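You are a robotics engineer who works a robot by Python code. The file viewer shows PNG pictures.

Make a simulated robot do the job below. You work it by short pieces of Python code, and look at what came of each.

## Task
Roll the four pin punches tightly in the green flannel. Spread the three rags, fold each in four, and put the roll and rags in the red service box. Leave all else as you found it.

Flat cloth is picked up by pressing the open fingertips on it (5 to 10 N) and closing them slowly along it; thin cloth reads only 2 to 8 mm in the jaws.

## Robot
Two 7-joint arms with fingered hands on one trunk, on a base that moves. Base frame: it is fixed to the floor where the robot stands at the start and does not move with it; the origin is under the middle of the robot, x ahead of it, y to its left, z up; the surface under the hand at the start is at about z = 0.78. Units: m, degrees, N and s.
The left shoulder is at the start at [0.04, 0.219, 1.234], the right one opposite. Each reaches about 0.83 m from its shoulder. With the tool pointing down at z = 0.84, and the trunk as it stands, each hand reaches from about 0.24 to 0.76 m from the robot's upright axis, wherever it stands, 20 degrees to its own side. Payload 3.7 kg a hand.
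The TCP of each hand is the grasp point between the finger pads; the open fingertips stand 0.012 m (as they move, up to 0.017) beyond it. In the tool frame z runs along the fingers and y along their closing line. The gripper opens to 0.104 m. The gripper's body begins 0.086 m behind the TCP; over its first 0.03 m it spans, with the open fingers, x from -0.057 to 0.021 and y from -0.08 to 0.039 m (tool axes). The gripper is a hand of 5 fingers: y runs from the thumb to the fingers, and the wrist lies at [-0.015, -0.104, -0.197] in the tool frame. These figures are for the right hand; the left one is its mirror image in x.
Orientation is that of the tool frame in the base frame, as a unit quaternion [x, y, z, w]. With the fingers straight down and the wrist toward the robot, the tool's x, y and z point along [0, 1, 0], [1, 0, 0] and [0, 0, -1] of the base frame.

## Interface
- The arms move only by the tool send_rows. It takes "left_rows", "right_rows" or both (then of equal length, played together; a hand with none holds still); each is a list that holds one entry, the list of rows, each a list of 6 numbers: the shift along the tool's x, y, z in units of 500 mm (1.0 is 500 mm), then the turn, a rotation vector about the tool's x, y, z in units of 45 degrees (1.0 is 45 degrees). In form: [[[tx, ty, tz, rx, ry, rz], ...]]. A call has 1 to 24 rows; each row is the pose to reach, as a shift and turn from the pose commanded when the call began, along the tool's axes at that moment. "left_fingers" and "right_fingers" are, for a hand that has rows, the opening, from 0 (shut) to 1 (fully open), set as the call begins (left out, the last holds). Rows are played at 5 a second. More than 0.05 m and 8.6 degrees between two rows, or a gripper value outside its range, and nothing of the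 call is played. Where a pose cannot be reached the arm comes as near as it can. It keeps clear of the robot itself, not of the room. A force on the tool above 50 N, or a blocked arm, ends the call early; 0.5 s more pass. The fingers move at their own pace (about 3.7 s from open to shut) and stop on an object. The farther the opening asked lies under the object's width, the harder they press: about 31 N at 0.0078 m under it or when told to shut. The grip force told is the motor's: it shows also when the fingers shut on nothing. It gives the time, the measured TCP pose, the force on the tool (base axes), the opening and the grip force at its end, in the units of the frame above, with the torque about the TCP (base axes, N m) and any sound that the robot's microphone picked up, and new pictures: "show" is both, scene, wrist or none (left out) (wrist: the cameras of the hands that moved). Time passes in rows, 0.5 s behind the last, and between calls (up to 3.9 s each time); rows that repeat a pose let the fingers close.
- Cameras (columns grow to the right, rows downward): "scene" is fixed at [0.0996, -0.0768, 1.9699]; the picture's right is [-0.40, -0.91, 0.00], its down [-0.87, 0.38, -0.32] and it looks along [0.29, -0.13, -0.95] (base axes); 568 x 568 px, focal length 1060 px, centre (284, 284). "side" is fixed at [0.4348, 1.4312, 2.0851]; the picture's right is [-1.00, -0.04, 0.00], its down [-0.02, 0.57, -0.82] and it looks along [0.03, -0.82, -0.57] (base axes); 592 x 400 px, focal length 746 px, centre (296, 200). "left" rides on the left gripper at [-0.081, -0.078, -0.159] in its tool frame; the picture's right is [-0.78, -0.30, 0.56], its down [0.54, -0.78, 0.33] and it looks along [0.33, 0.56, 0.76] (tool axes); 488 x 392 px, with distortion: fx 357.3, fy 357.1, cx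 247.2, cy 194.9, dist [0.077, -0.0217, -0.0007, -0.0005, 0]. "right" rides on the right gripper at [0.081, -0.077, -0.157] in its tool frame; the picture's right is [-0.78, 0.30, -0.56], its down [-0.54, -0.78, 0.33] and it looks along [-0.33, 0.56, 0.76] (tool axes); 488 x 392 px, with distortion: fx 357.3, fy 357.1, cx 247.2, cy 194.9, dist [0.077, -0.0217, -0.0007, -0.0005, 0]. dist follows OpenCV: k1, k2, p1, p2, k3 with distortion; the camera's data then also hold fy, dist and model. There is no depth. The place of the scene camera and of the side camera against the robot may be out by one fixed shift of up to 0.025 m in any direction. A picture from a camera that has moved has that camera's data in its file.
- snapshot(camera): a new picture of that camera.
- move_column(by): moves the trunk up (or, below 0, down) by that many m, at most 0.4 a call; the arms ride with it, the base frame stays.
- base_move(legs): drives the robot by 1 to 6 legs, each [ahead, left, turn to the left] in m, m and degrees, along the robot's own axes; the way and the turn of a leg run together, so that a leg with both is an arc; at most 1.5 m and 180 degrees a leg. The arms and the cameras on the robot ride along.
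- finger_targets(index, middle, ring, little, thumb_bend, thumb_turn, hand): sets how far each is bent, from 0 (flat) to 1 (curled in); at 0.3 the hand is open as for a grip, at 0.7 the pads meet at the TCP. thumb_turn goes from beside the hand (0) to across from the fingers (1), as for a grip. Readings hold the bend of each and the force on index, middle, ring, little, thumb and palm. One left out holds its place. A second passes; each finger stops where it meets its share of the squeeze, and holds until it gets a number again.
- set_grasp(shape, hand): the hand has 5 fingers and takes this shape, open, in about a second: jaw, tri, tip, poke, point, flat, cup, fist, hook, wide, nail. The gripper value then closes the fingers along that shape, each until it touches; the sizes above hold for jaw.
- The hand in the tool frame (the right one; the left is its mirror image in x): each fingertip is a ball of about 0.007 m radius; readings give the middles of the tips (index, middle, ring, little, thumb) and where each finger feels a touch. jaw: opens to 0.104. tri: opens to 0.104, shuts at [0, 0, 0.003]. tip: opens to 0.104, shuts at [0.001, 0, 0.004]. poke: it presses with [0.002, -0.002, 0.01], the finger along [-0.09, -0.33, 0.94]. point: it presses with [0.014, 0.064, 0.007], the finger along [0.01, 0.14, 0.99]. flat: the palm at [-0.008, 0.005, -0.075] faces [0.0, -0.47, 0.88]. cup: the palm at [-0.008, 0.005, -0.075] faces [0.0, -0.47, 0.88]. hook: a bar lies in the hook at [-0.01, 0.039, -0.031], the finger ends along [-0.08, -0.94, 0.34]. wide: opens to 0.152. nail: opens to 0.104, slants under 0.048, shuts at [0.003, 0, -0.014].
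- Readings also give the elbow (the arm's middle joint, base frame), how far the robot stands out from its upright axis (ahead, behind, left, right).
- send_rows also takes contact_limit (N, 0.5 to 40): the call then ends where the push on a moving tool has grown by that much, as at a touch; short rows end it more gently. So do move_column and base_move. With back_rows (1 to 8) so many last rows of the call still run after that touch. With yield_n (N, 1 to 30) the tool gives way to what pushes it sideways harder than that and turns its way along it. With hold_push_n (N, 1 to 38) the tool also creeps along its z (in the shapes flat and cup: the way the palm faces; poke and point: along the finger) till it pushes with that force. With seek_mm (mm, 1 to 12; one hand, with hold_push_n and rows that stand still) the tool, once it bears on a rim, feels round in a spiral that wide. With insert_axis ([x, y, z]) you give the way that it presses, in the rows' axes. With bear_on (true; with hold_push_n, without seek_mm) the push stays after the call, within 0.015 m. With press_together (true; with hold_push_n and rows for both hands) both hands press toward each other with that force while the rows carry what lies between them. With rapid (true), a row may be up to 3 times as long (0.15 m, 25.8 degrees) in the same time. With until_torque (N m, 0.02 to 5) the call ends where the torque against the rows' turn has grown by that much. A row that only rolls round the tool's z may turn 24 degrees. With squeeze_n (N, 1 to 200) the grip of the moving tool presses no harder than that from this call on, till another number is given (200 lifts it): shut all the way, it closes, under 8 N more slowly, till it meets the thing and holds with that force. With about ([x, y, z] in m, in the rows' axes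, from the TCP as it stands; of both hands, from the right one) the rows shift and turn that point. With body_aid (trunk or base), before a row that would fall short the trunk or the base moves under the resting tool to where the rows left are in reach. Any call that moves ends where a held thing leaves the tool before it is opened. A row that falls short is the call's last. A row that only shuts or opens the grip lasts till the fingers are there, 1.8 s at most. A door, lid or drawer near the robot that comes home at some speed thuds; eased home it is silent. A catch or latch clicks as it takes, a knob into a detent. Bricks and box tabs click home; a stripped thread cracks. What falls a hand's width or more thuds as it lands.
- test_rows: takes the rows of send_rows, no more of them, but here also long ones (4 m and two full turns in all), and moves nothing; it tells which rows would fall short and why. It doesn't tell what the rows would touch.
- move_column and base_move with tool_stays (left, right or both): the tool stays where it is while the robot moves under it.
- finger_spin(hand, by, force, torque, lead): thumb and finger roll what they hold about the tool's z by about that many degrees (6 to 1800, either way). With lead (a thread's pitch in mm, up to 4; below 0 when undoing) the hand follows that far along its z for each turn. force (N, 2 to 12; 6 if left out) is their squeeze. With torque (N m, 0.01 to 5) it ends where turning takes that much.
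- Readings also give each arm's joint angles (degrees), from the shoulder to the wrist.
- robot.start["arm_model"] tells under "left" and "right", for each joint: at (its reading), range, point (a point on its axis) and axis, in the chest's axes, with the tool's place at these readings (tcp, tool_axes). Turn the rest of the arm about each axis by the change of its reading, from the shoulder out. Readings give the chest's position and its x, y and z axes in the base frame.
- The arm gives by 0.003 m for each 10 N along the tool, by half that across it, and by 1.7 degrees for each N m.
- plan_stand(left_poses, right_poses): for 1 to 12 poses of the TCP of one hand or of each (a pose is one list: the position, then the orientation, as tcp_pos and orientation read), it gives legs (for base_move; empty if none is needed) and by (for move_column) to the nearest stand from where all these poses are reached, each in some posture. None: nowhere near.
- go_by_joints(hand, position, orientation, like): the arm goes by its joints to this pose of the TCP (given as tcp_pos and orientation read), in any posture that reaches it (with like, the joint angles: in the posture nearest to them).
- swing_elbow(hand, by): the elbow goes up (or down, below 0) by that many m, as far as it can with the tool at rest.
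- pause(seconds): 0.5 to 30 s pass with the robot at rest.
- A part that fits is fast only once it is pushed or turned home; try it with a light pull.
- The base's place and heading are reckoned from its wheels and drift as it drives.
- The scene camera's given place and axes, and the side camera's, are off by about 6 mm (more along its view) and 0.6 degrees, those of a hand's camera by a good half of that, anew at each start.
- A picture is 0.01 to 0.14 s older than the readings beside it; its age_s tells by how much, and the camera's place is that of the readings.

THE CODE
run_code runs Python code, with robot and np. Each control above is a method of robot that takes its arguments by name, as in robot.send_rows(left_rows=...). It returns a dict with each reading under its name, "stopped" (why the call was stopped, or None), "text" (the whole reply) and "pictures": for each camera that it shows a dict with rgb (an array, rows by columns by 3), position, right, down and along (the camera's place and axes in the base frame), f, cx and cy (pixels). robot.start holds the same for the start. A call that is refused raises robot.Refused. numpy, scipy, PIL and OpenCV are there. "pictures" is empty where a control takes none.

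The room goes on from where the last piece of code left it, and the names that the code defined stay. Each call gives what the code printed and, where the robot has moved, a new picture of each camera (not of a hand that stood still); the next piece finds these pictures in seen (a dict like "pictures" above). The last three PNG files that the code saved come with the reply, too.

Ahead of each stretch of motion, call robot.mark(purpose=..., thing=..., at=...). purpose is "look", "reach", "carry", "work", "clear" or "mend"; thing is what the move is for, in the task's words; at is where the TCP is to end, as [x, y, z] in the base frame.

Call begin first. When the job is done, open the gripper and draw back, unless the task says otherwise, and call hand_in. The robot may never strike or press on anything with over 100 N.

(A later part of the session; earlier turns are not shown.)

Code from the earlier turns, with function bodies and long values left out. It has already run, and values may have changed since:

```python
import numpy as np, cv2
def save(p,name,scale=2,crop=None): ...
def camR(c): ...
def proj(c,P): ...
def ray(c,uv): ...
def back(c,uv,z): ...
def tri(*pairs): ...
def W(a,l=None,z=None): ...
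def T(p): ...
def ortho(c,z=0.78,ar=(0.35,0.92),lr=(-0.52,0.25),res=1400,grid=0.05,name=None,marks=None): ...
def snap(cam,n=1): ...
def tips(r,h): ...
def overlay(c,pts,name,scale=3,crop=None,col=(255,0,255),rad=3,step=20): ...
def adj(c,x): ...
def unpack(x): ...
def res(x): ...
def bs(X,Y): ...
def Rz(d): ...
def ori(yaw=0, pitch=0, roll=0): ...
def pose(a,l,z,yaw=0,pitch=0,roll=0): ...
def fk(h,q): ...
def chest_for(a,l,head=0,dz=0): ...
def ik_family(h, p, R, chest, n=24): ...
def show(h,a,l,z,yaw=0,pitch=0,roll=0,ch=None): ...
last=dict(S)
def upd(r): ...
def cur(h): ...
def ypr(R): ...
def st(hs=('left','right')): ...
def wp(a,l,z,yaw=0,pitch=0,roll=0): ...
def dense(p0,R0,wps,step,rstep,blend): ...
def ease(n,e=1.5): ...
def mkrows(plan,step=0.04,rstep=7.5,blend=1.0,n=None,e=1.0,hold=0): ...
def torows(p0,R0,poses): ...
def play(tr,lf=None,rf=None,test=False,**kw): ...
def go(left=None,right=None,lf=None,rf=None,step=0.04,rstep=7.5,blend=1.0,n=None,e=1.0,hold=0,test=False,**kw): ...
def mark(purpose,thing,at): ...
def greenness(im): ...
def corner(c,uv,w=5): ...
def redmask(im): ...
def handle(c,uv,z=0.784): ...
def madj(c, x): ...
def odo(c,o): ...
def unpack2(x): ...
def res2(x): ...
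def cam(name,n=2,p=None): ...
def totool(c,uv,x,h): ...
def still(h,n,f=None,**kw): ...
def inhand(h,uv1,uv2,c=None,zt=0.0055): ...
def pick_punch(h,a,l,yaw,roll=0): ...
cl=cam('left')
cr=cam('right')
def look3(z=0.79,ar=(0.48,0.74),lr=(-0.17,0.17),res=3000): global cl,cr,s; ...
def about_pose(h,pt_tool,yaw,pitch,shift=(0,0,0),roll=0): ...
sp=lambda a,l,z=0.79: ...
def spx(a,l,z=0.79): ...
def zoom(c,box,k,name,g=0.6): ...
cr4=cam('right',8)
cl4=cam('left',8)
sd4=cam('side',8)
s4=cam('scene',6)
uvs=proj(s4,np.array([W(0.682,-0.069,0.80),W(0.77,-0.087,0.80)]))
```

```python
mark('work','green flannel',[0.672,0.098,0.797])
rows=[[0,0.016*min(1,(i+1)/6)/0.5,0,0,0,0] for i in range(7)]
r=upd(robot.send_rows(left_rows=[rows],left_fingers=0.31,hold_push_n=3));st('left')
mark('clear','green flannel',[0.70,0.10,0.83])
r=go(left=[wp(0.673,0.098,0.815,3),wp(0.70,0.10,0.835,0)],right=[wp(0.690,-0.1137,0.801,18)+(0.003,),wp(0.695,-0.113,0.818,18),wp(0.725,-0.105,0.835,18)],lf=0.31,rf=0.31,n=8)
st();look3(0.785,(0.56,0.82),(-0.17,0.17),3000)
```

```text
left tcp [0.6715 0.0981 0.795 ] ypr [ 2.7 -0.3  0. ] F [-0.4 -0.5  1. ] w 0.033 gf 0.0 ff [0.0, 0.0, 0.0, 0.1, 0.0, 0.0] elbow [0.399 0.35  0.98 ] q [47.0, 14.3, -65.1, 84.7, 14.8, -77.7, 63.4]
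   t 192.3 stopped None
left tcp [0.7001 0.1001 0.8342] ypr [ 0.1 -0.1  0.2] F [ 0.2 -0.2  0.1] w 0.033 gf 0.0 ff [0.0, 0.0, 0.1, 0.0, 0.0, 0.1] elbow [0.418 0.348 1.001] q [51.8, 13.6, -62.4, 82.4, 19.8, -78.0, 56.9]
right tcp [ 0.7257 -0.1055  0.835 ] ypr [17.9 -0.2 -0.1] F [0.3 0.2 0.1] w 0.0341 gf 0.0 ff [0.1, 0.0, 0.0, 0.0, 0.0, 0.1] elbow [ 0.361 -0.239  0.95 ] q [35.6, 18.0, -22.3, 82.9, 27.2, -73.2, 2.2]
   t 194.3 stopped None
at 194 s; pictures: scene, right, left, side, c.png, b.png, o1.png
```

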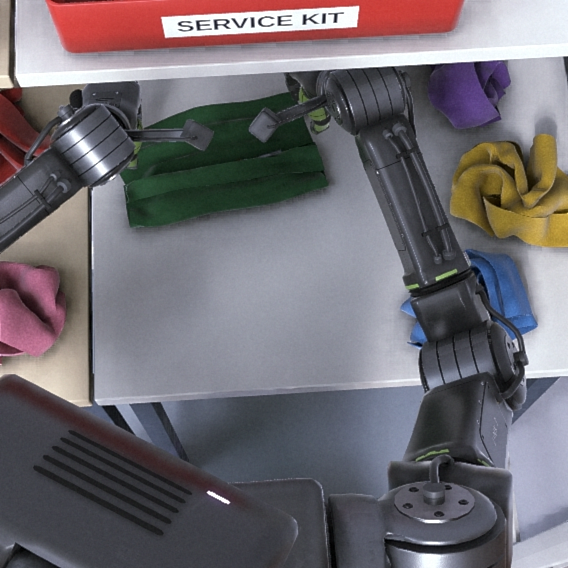

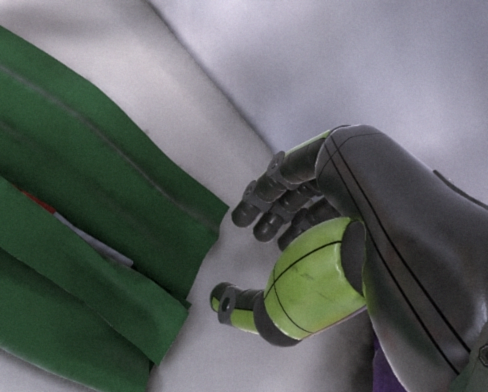

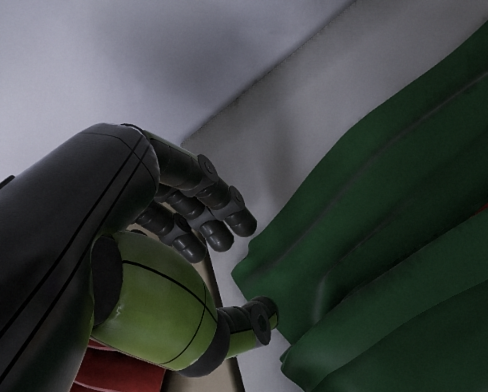

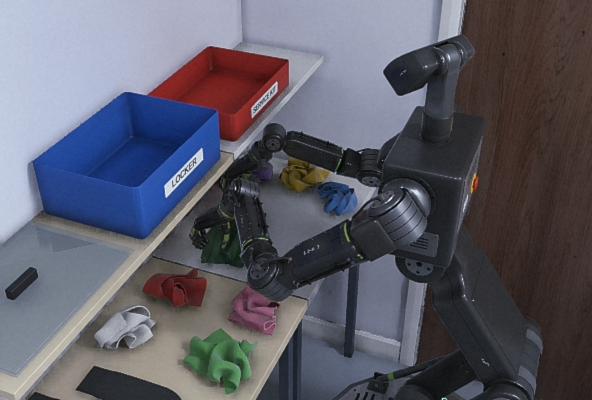

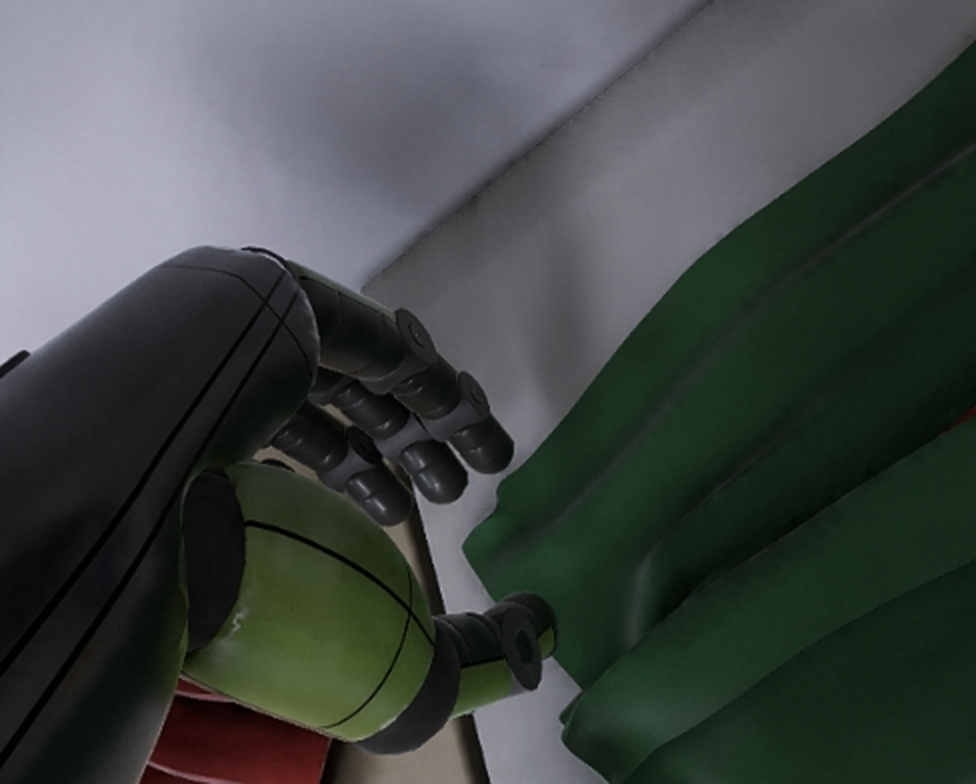

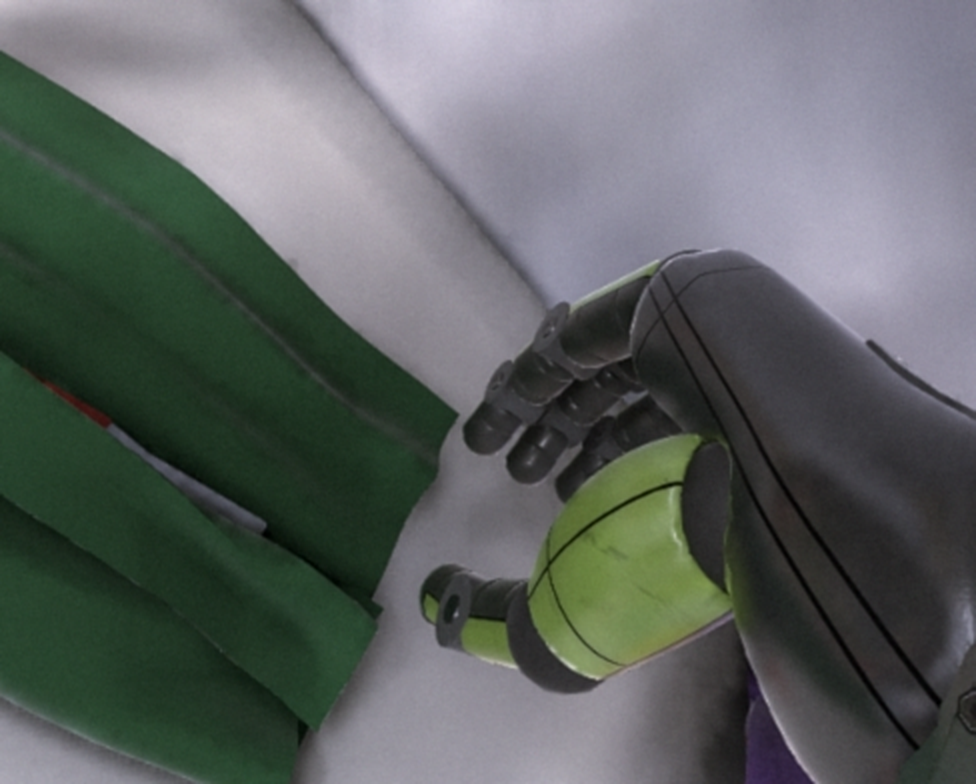

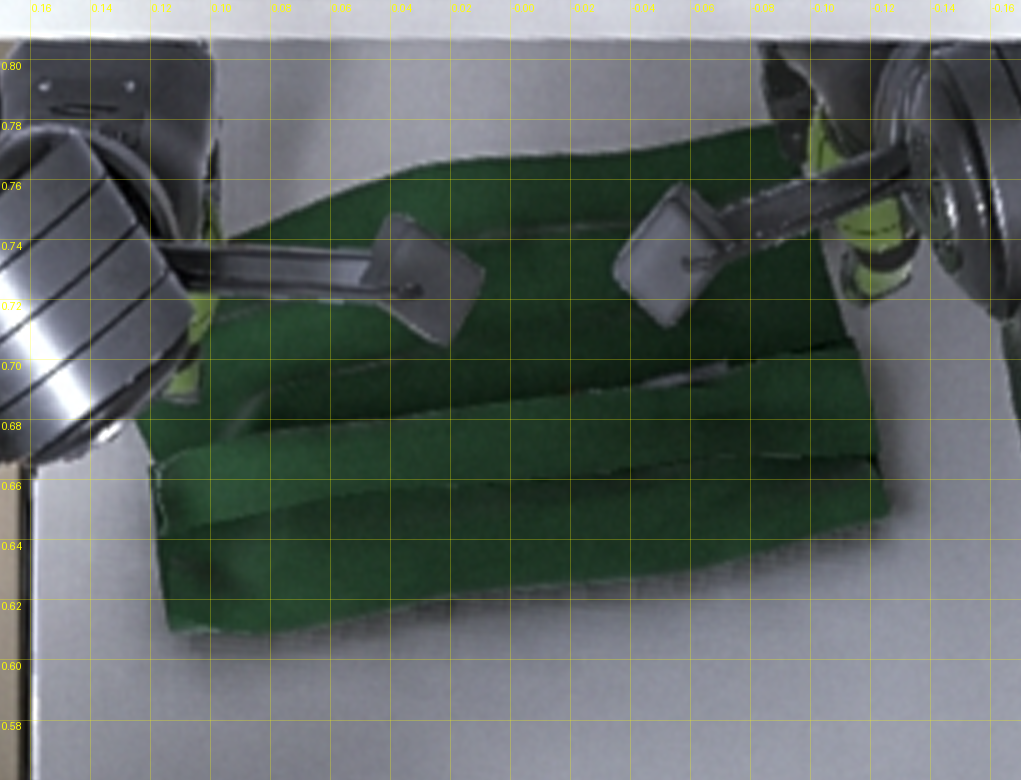

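```python
cr4=cam('right',8);cl4=cam('left',8);sd4=cam('side',8);s4=cam('scene',8)
zoom(cr4,(60,180,260,392),5,'b.png',0.5);zoom(cl4,(210,200,420,392),5,'c.png',0.5);zoom(s4,(110,80,340,240),5,'o1.png',0.55)
for uv in [(229,207),(219,235),(202,265),(187,300),(191,305),(188,313),(160,365),(150,362),(132,263),(0,25),(95,85),(150,150)]:
    print('R',uv,T(back(cr4,uv,0.782)).round(3))
for uv in [(231,273),(248,255),(250,238),(290,345),(280,357),(345,135),(420,80),(487,20),(325,280)]:
    print('L',uv,T(back(cl4,uv,0.782)).round(3))
```

```text
R (229, 207) [ 0.779 -0.094  0.782]
R (219, 235) [ 0.756 -0.102  0.782]
R (202, 265) [ 0.731 -0.107  0.782]
R (187, 300) [ 0.707 -0.114  0.782]
R (191, 305) [ 0.707 -0.118  0.782]
R (188, 313) [ 0.702 -0.119  0.782]
R (160, 365) [ 0.67  -0.125  0.782]
R (150, 362) [ 0.668 -0.119  0.782]
R (132, 263) [ 0.699 -0.073  0.782]
R (0, 25) [0.744 0.081 0.782]
R (95, 85) [0.764 0.028 0.782]
R (150, 150) [ 0.762 -0.026  0.782]
L (231, 273) [0.725 0.141 0.782]
L (248, 255) [0.73  0.124 0.782]
L (250, 238) [0.74  0.118 0.782]
L (290, 345) [0.666 0.116 0.782]
L (280, 357) [0.662 0.125 0.782]
L (345, 135) [0.768 0.026 0.782]
L (420, 80) [ 0.77  -0.026  0.782]
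L (487, 20) [ 0.778 -0.07   0.782]
L (325, 280) [0.689 0.08  0.782]
at 194 s; pictures: b.png, c.png, o1.png
```

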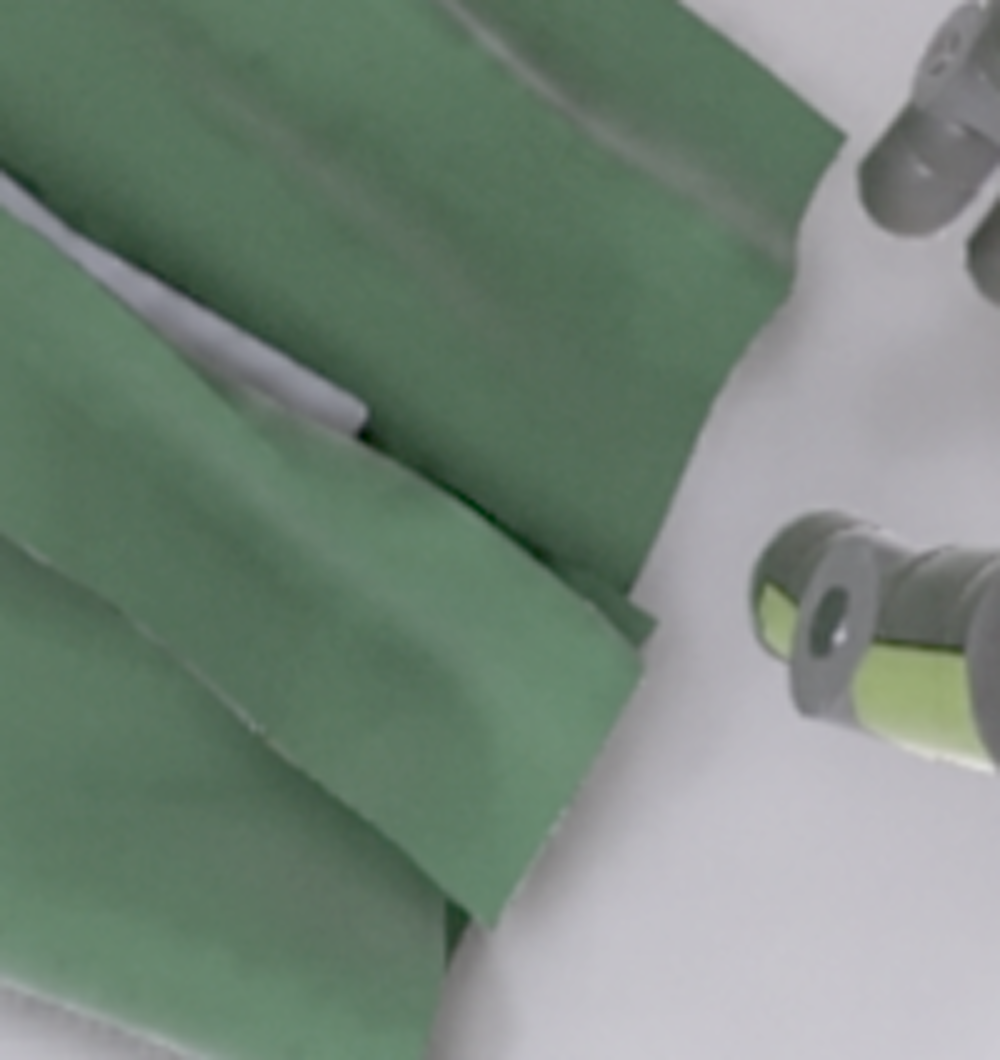

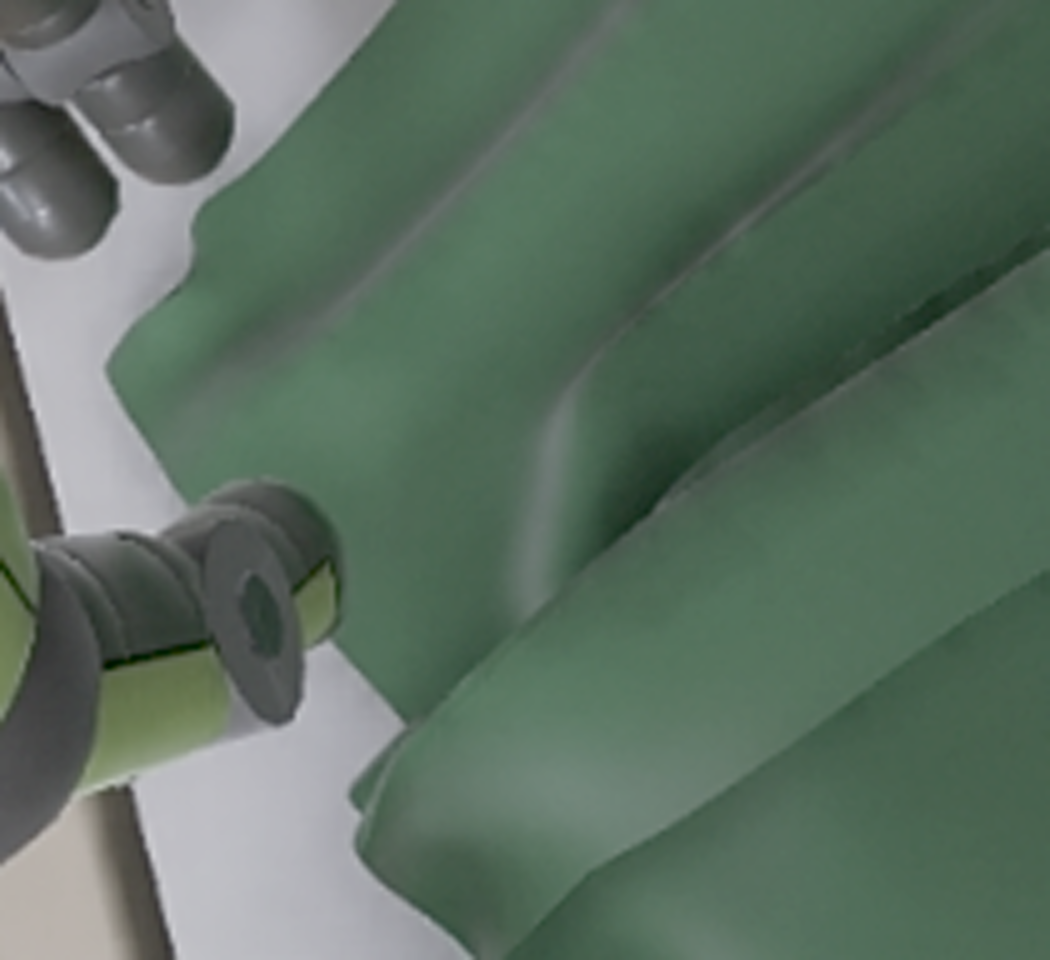

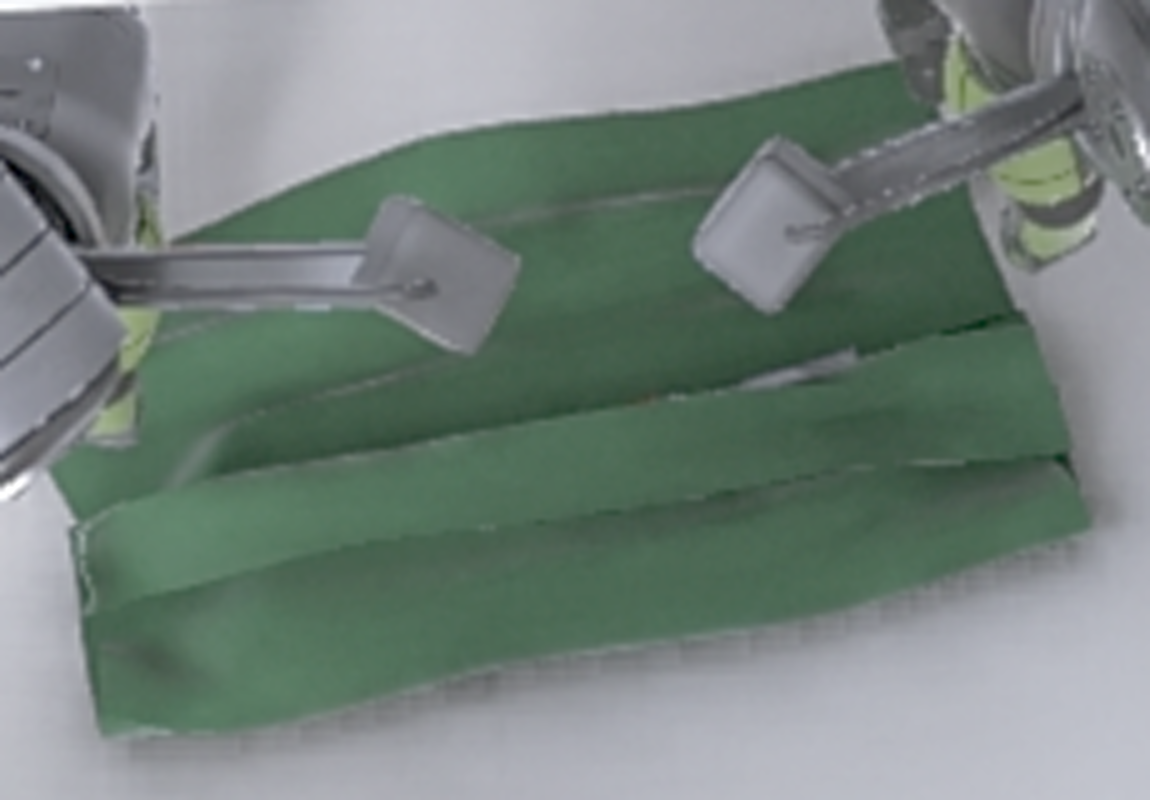

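```python
for uv in [(252,276),(275,260),(300,240)]: print('L',uv,T(back(cl4,uv,0.785)).round(3))
for uv in [(215,230),(195,215),(175,200)]: print('R',uv,T(back(cr4,uv,0.785)).round(3))
mark('reach','green flannel',[0.712,0.112,0.797])
r=go(left=[wp(0.710,0.110,0.818,-2),wp(0.712,0.112,0.7985,-2)],right=[wp(0.747,-0.089,0.816,21),wp(0.749,-0.087,0.7935,21)],lf=0.26,rf=0.26,n=7)
st();look3(0.785,(0.56,0.82),(-0.17,0.17),3000)
for h,c in (('left',cl),('right',cr)): print(h,T(tips(last,h)).round(3))
```

```text
L (252, 276) [0.714 0.124 0.785]
L (275, 260) [0.715 0.104 0.785]
L (300, 240) [0.718 0.083 0.785]
R (215, 230) [ 0.755 -0.097  0.785]
R (195, 215) [ 0.751 -0.079  0.785]
R (175, 200) [ 0.747 -0.063  0.785]
left tcp [0.7115 0.1122 0.7984] ypr [-1.7  0.2  0. ] F [ 0.3 -0.1  0.4] w 0.0268 gf 0.0 ff [0.0, 0.1, 0.0, 0.0, 0.0, 0.1] elbow [0.41  0.351 0.992] q [49.7, 14.2, -62.8, 77.1, 19.2, -70.0, 54.3]
right tcp [ 0.7492 -0.0866  0.7933] ypr [21.2 -0.   0. ] F [0.2 0.6 0. ] w 0.0257 gf 0.2 ff [0.1, 0.0, 0.0, 0.0, 0.1, 0.0] elbow [ 0.375 -0.217  0.954] q [38.1, 14.1, -24.4, 70.0, 28.3, -64.0, -3.9]
   t 196.0 stopped None
Traceback (most recent call last):
  File "code76", line 6, in <module>
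    for h,c in (('left',cl),('right',cr)): print(h,T(tips(last,h)).round(3))
                                                   ~^^^^^^^^^^^^^^
  File "code3", line 8, in T
    def T(p): return RT.T@np.asarray(p,float)
                     ~~~~^~~~~~~~~~~~~~~~~~~~
ValueError: matmul: Input operand 1 has a mismatch in its core dimension 0, with gufunc signature (n?,k),(k,m?)->(n?,m?) (size 5 is different from 3)
at 196 s; pictures: scene, right, left, side, c.png, b.png, o1.png
```

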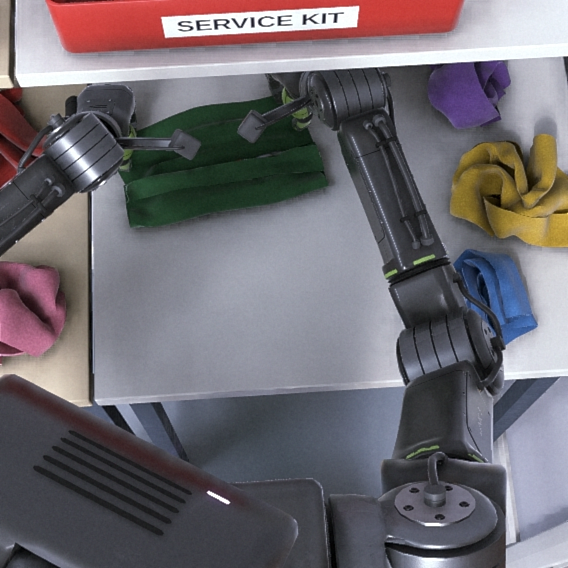

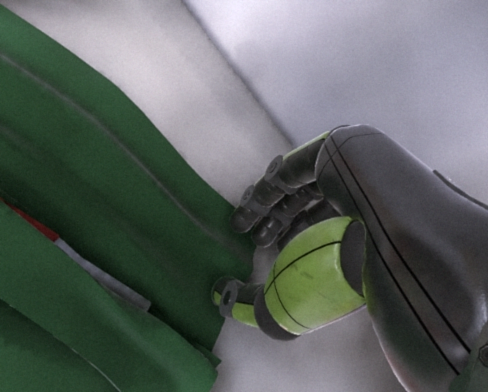

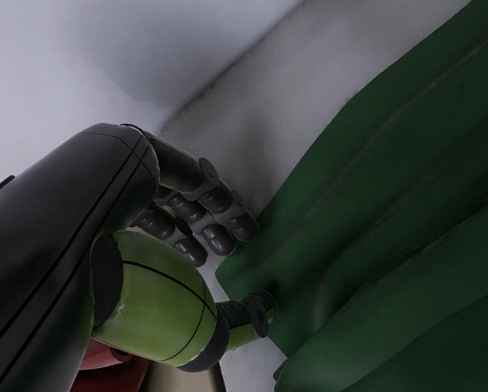

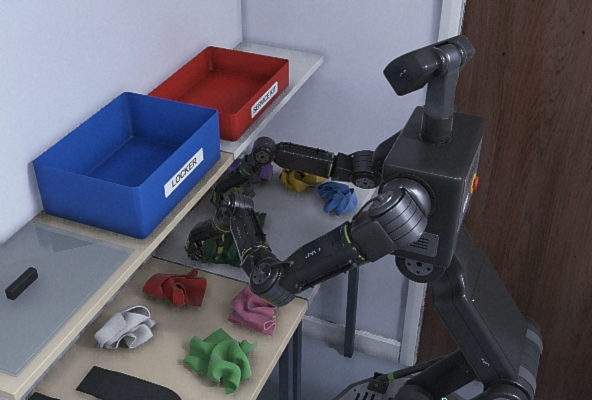

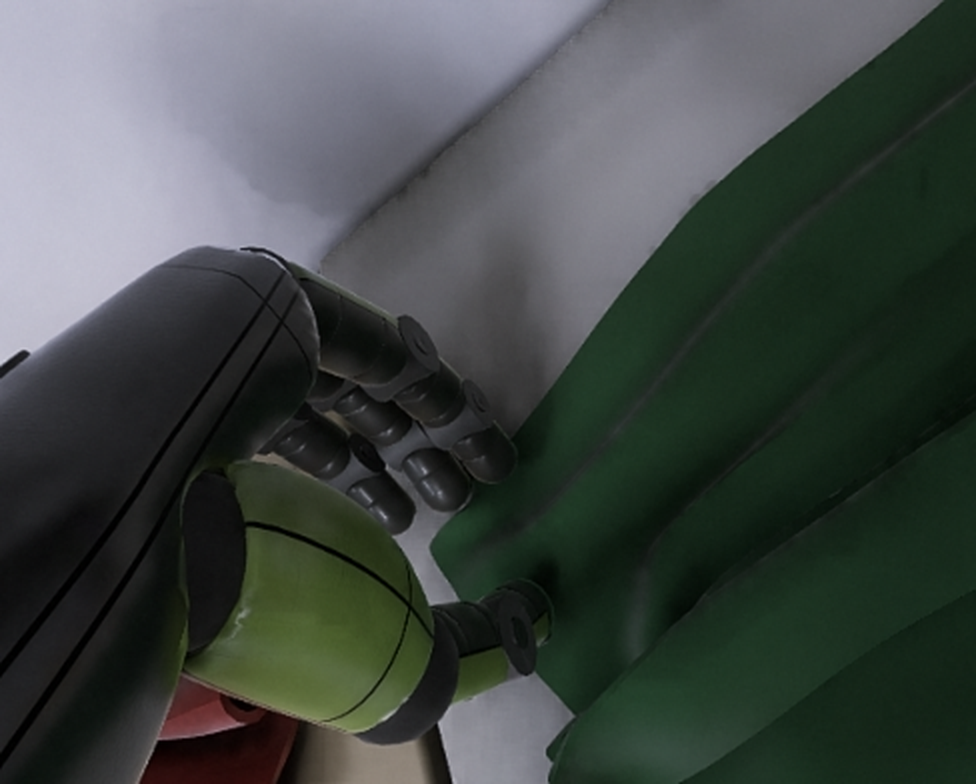

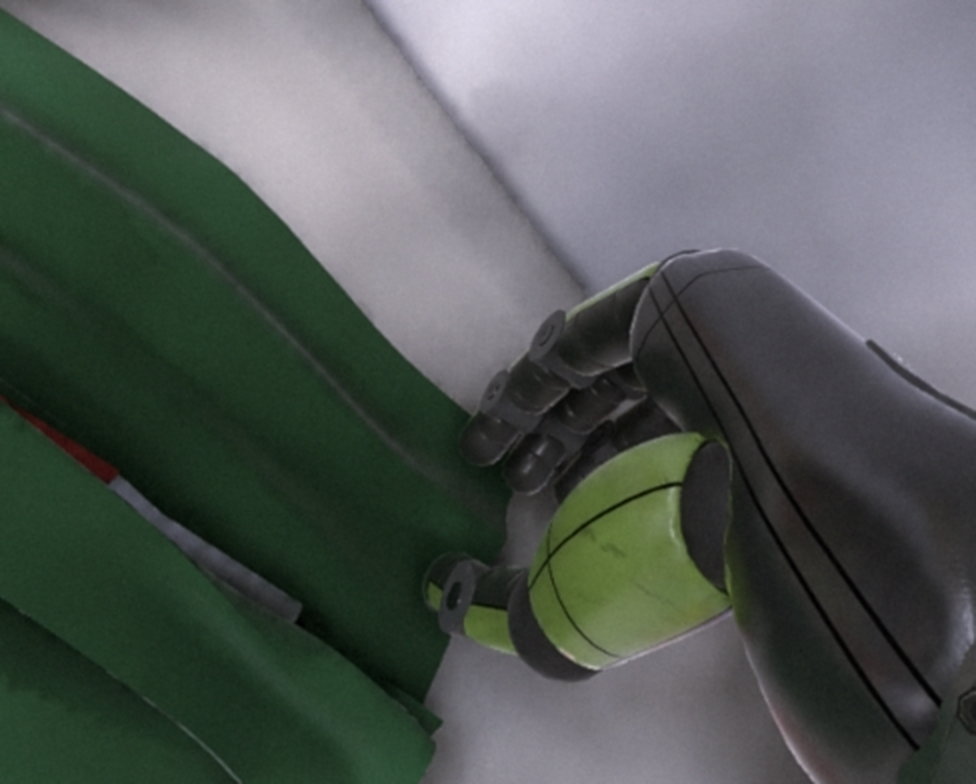

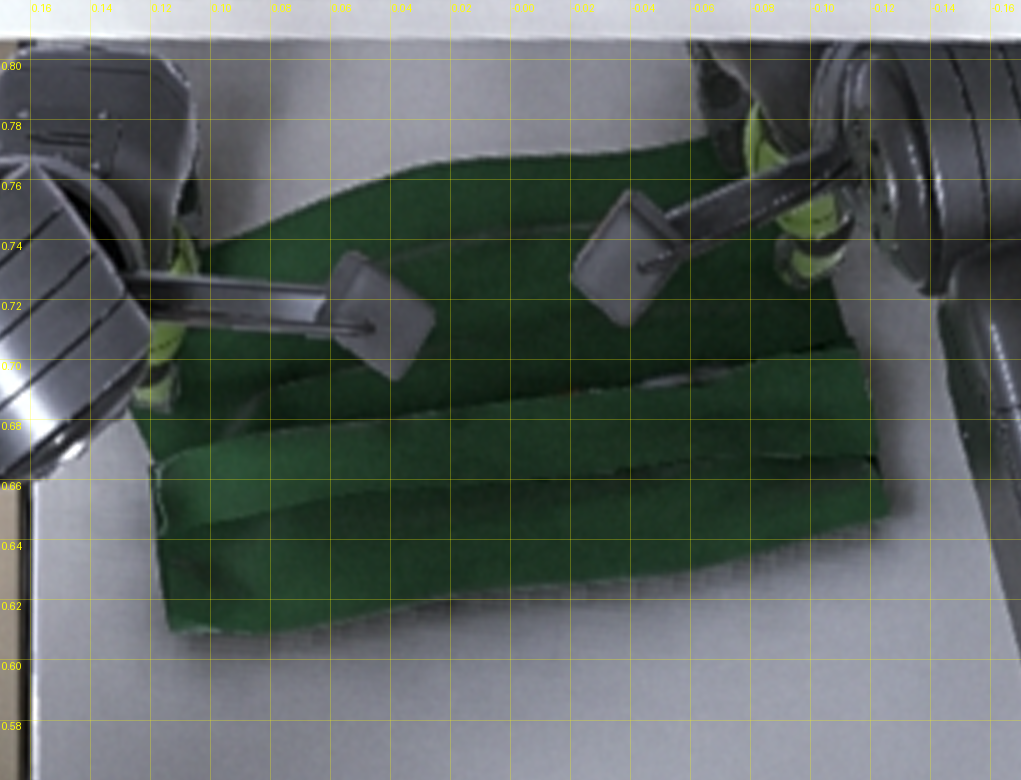

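```python
mark('work','green flannel',[0.707,0.112,0.795])
r=still(['left','right'],3,None,hold_push_n=6)
rows=[[0,-0.005*min(1,(i+1)/6)/0.5,0,0,0,0] for i in range(8)]
r=upd(robot.send_rows(left_rows=[rows],right_rows=[rows],left_fingers=0.0,right_fingers=0.0,hold_push_n=6,squeeze_n=20))
st();look3(0.785,(0.56,0.82),(-0.17,0.17),3000)
```

```text
left tcp [0.7085 0.1112 0.795 ] ypr [-1.7  0.6 -0.1] F [ 1.1 -0.7  6.6] w 0.0 gf 20.0 ff [0.1, 0.6, 0.0, 0.0, 0.0, 0.0] elbow [0.408 0.351 0.989] q [49.0, 14.2, -62.8, 77.3, 18.4, -69.5, 54.7]
right tcp [ 0.7451 -0.0863  0.7891] ypr [21.3  0.4  0.1] F [1.1 1.7 4.8] w 0.0 gf 19.6 ff [0.0, 0.1, 0.0, 0.0, 0.0, 0.1] elbow [ 0.37  -0.219  0.951] q [37.0, 14.4, -24.3, 70.6, 28.3, -63.1, -3.9]
   t 200.2 stopped None
at 200 s; pictures: scene, right, left, side, c.png, b.png, o1.png
```

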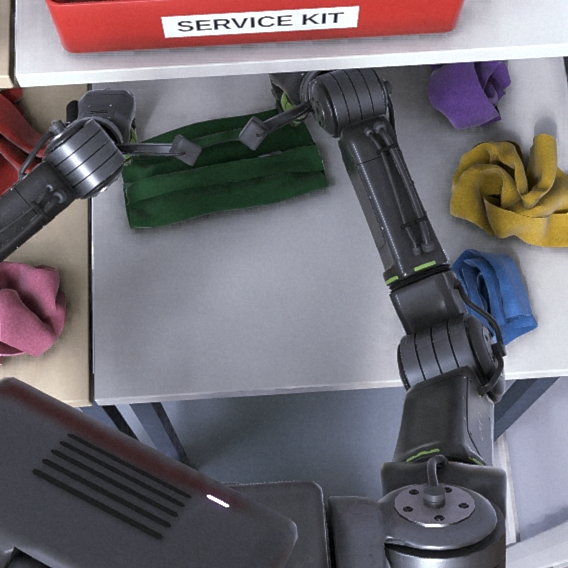

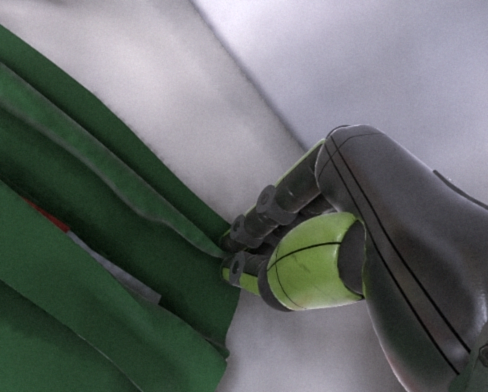

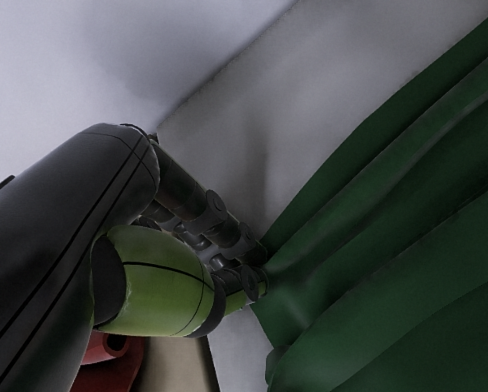

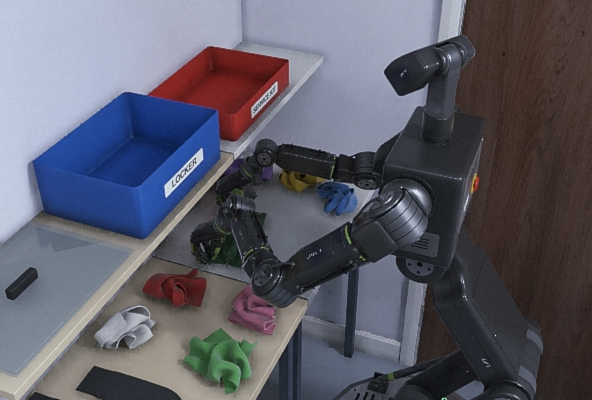

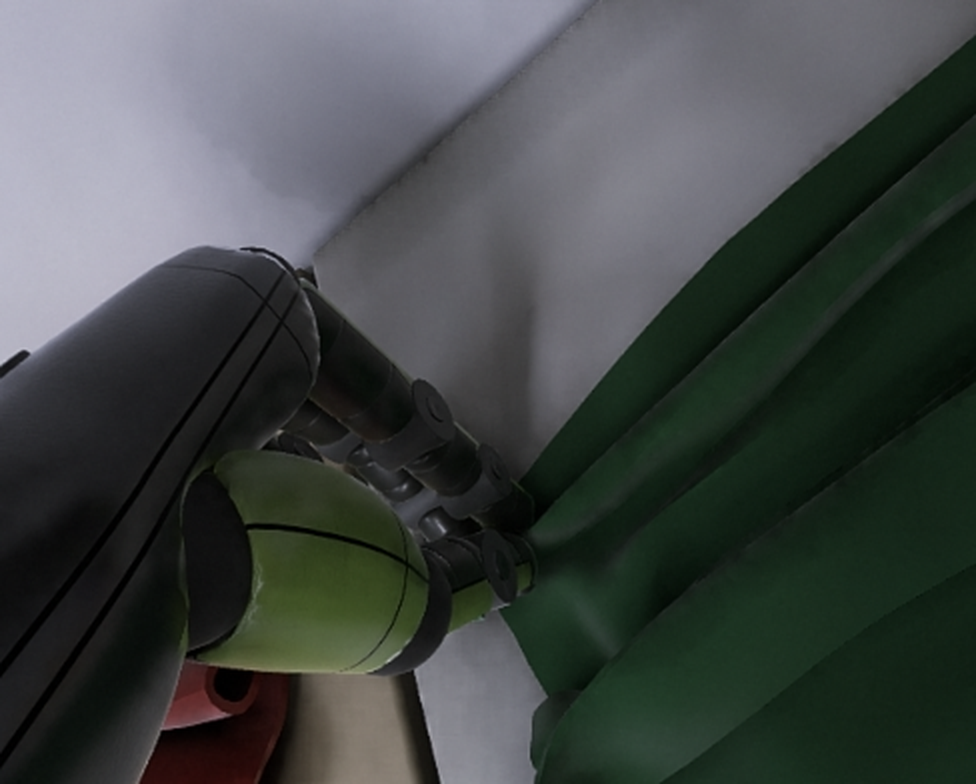

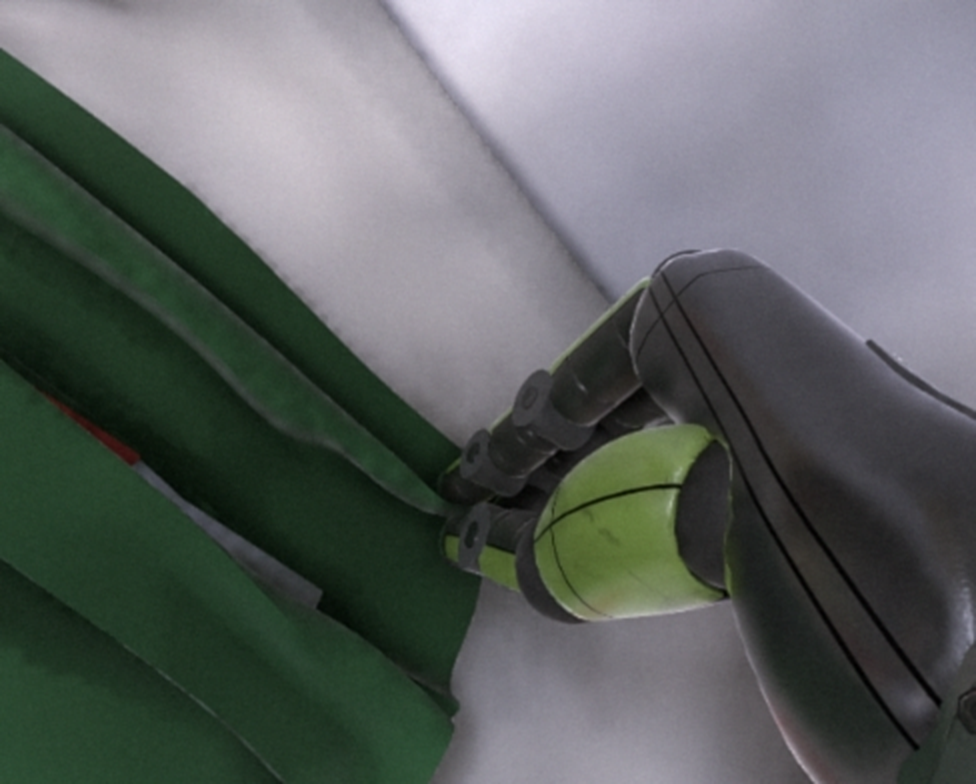

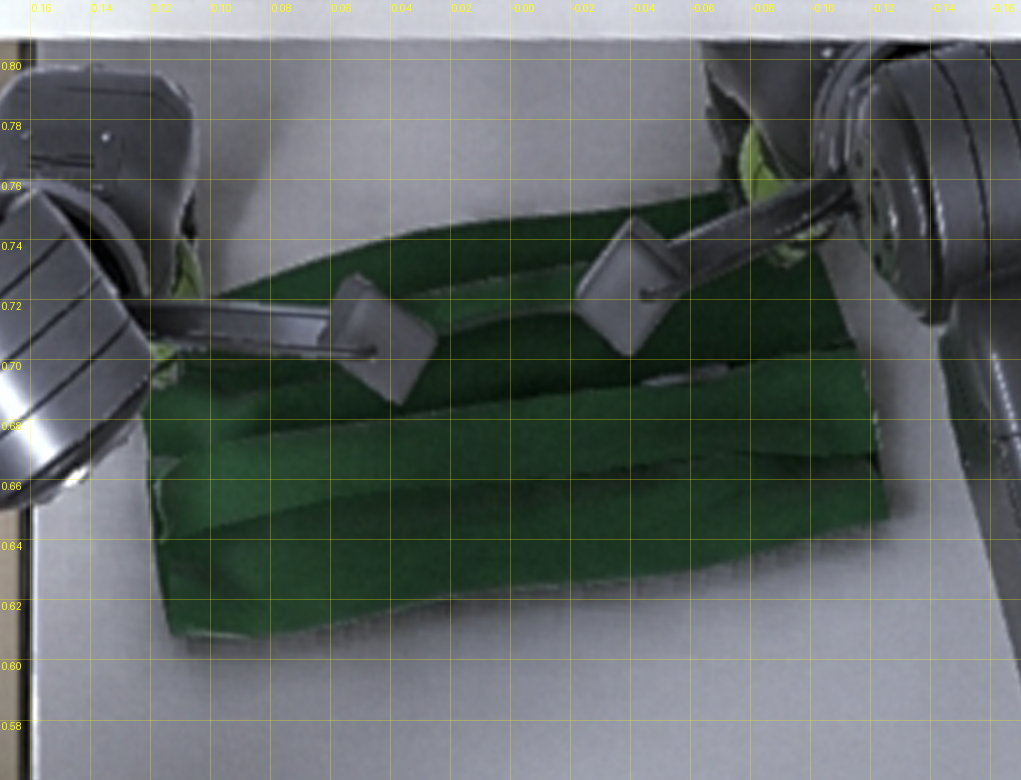

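```python
mark('work','green flannel',[0.678,0.108,0.852])
r=go(left=[wp(0.704,0.1115,0.822,-2),wp(0.678,0.108,0.852,-2)],right=[wp(0.741,-0.0875,0.817,21),wp(0.714,-0.0915,0.847,21)],n=9,hold=1)
st();look3(0.79,(0.56,0.82),(-0.17,0.17),3000)
```

```text
left tcp [0.6773 0.1085 0.8483] ypr [-2.1 -0.1 -0.1] F [ 0.2 -1.8  0. ] w 0.0 gf 20.0 ff [0.0, 0.0, 0.1, 0.0, 0.1, 0.0] elbow [0.408 0.367 0.996] q [50.0, 17.2, -60.7, 90.8, 20.7, -81.3, 55.5]
right tcp [ 0.7134 -0.0924  0.8429] ypr [21.2 -0.2  0.1] F [-0.1  2.2 -0.3] w 0.0 gf 20.0 ff [0.0, 0.0, 0.0, 0.0, 0.1, 0.0] elbow [ 0.358 -0.24   0.948] q [35.0, 18.2, -22.8, 86.2, 28.9, -75.3, 1.1]
   t 202.4 stopped None
at 202 s; pictures: scene, right, left, side, c.png, b.png, o1.png
```

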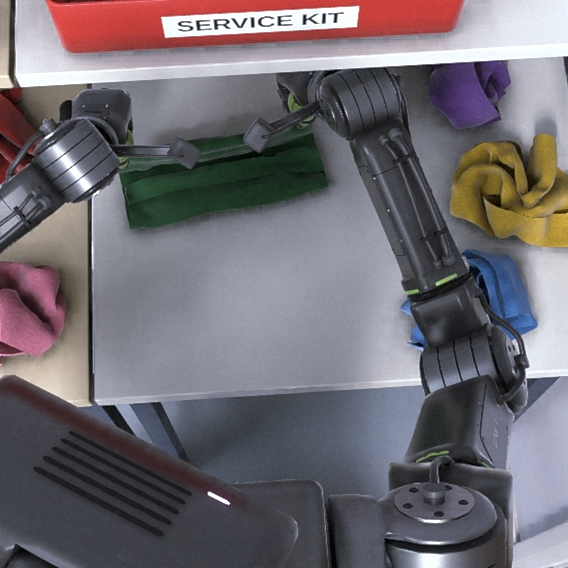

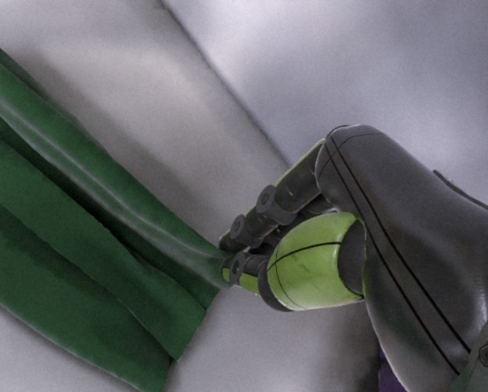

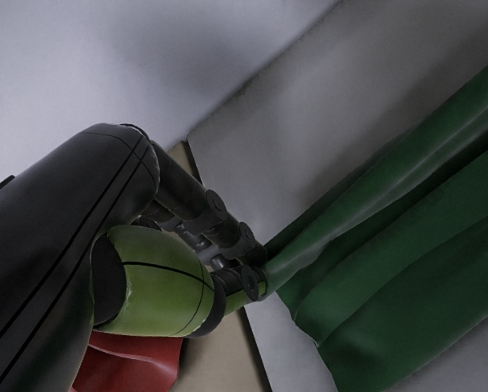

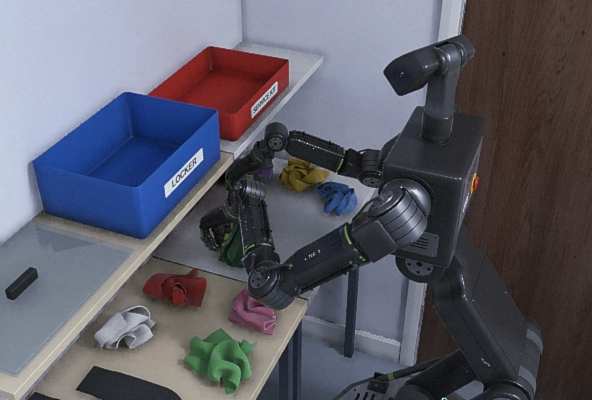

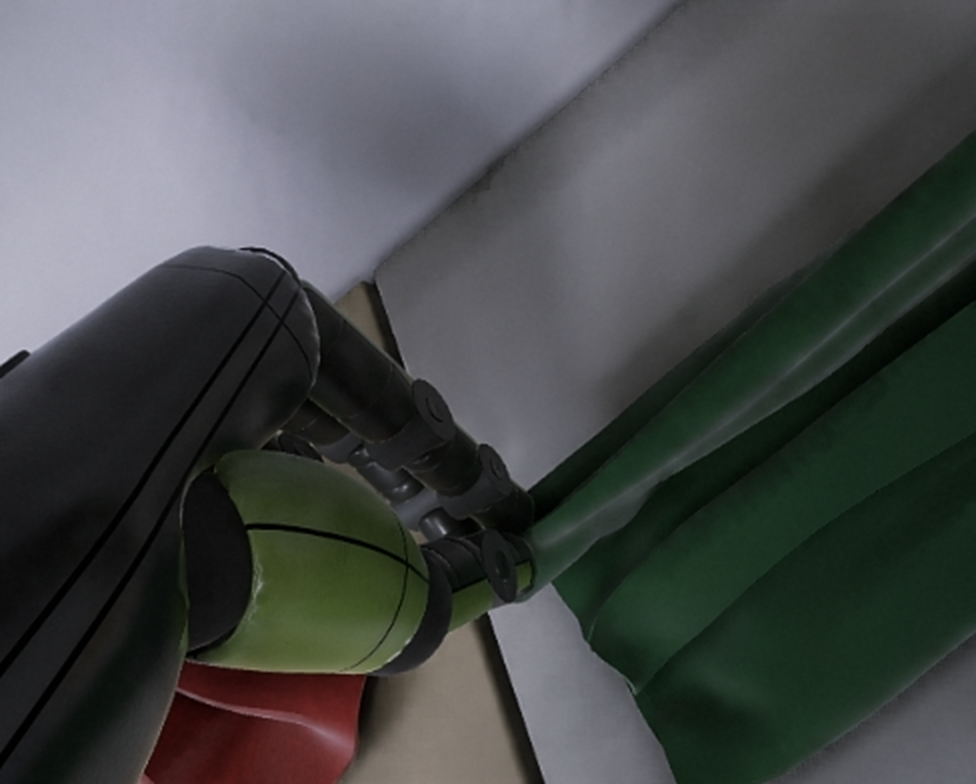

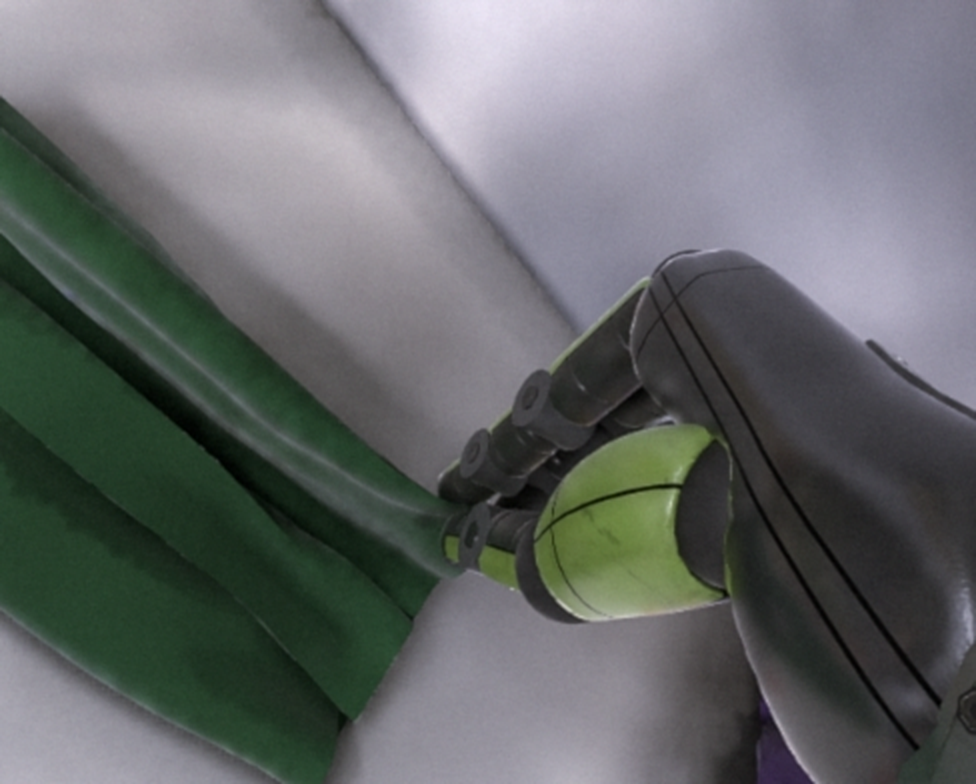

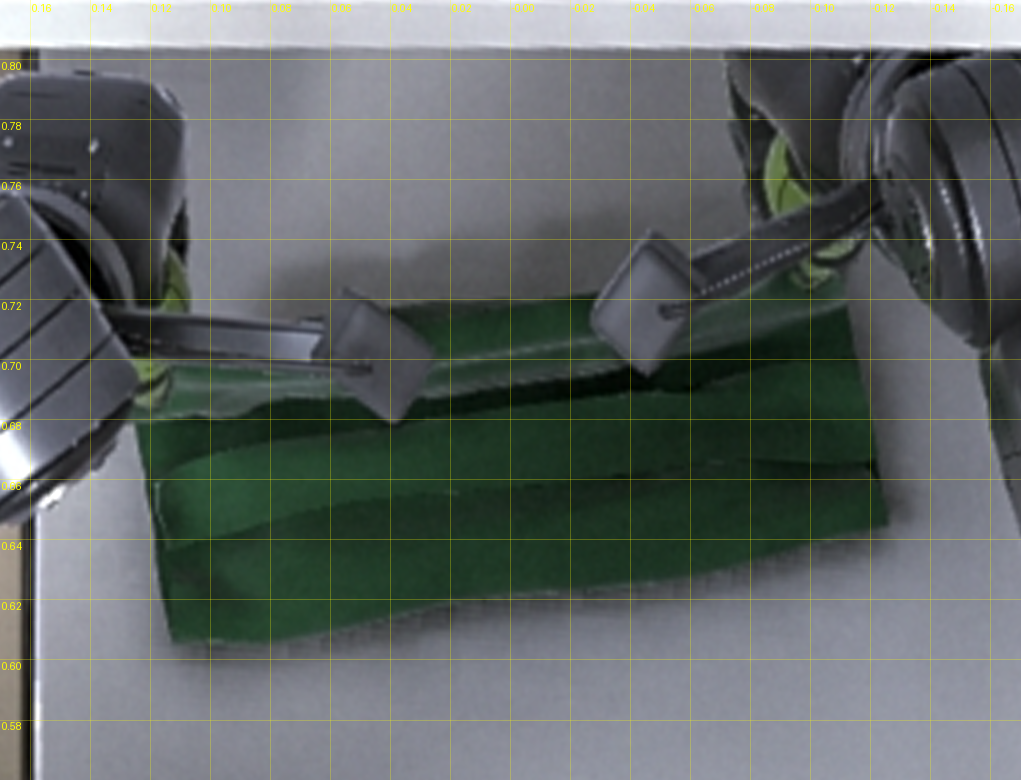

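```python
U=np.array([np.cos(np.radians(10)),np.sin(np.radians(10))]);V=np.array([-U[1],U[0]])
def two(mid,dz,half=0.1022,pitch=0,yl=-2,yr=21):
    mid=np.array(mid);pl=mid+half*V;pr=mid-half*V
    return wp(pl[0],pl[1],0.795+dz,yl,pitch),wp(pr[0],pr[1],0.7895+dz,yr,pitch)
m0=np.array([0.6955,0.008])
P=[two(m0-0.025*U,0.062),two(m0-0.058*U,0.050)]
mark('work','green flannel',T(P[-1][0][0]))
r=go(left=[p[0] for p in P],right=[p[1] for p in P],n=8,hold=1)
st();look3(0.79,(0.52,0.78),(-0.17,0.17),3000)
```

```text
left tcp [0.6203 0.099  0.8452] ypr [-2.1 -0.1 -0.1] F [ 0.5 -2.4 -0.1] w 0.0 gf 20.1 ff [0.0, 0.0, 0.0, 0.1, 0.1, 0.0] elbow [0.391 0.377 0.981] q [45.9, 19.2, -63.3, 102.7, 17.3, -87.9, 61.6]
right tcp [ 0.6557 -0.1029  0.8397] ypr [20.7  0.1  0.1] F [ 0.   2.9 -0.3] w 0.0 gf 20.2 ff [0.1, 0.0, 0.1, 0.2, 0.0, 0.0] elbow [ 0.312 -0.265  0.928] q [25.2, 22.8, -20.8, 101.2, 28.5, -78.4, 5.2]
   t 204.5 stopped None
at 205 s; pictures: scene, right, left, side, c.png, b.png, o1.png
```

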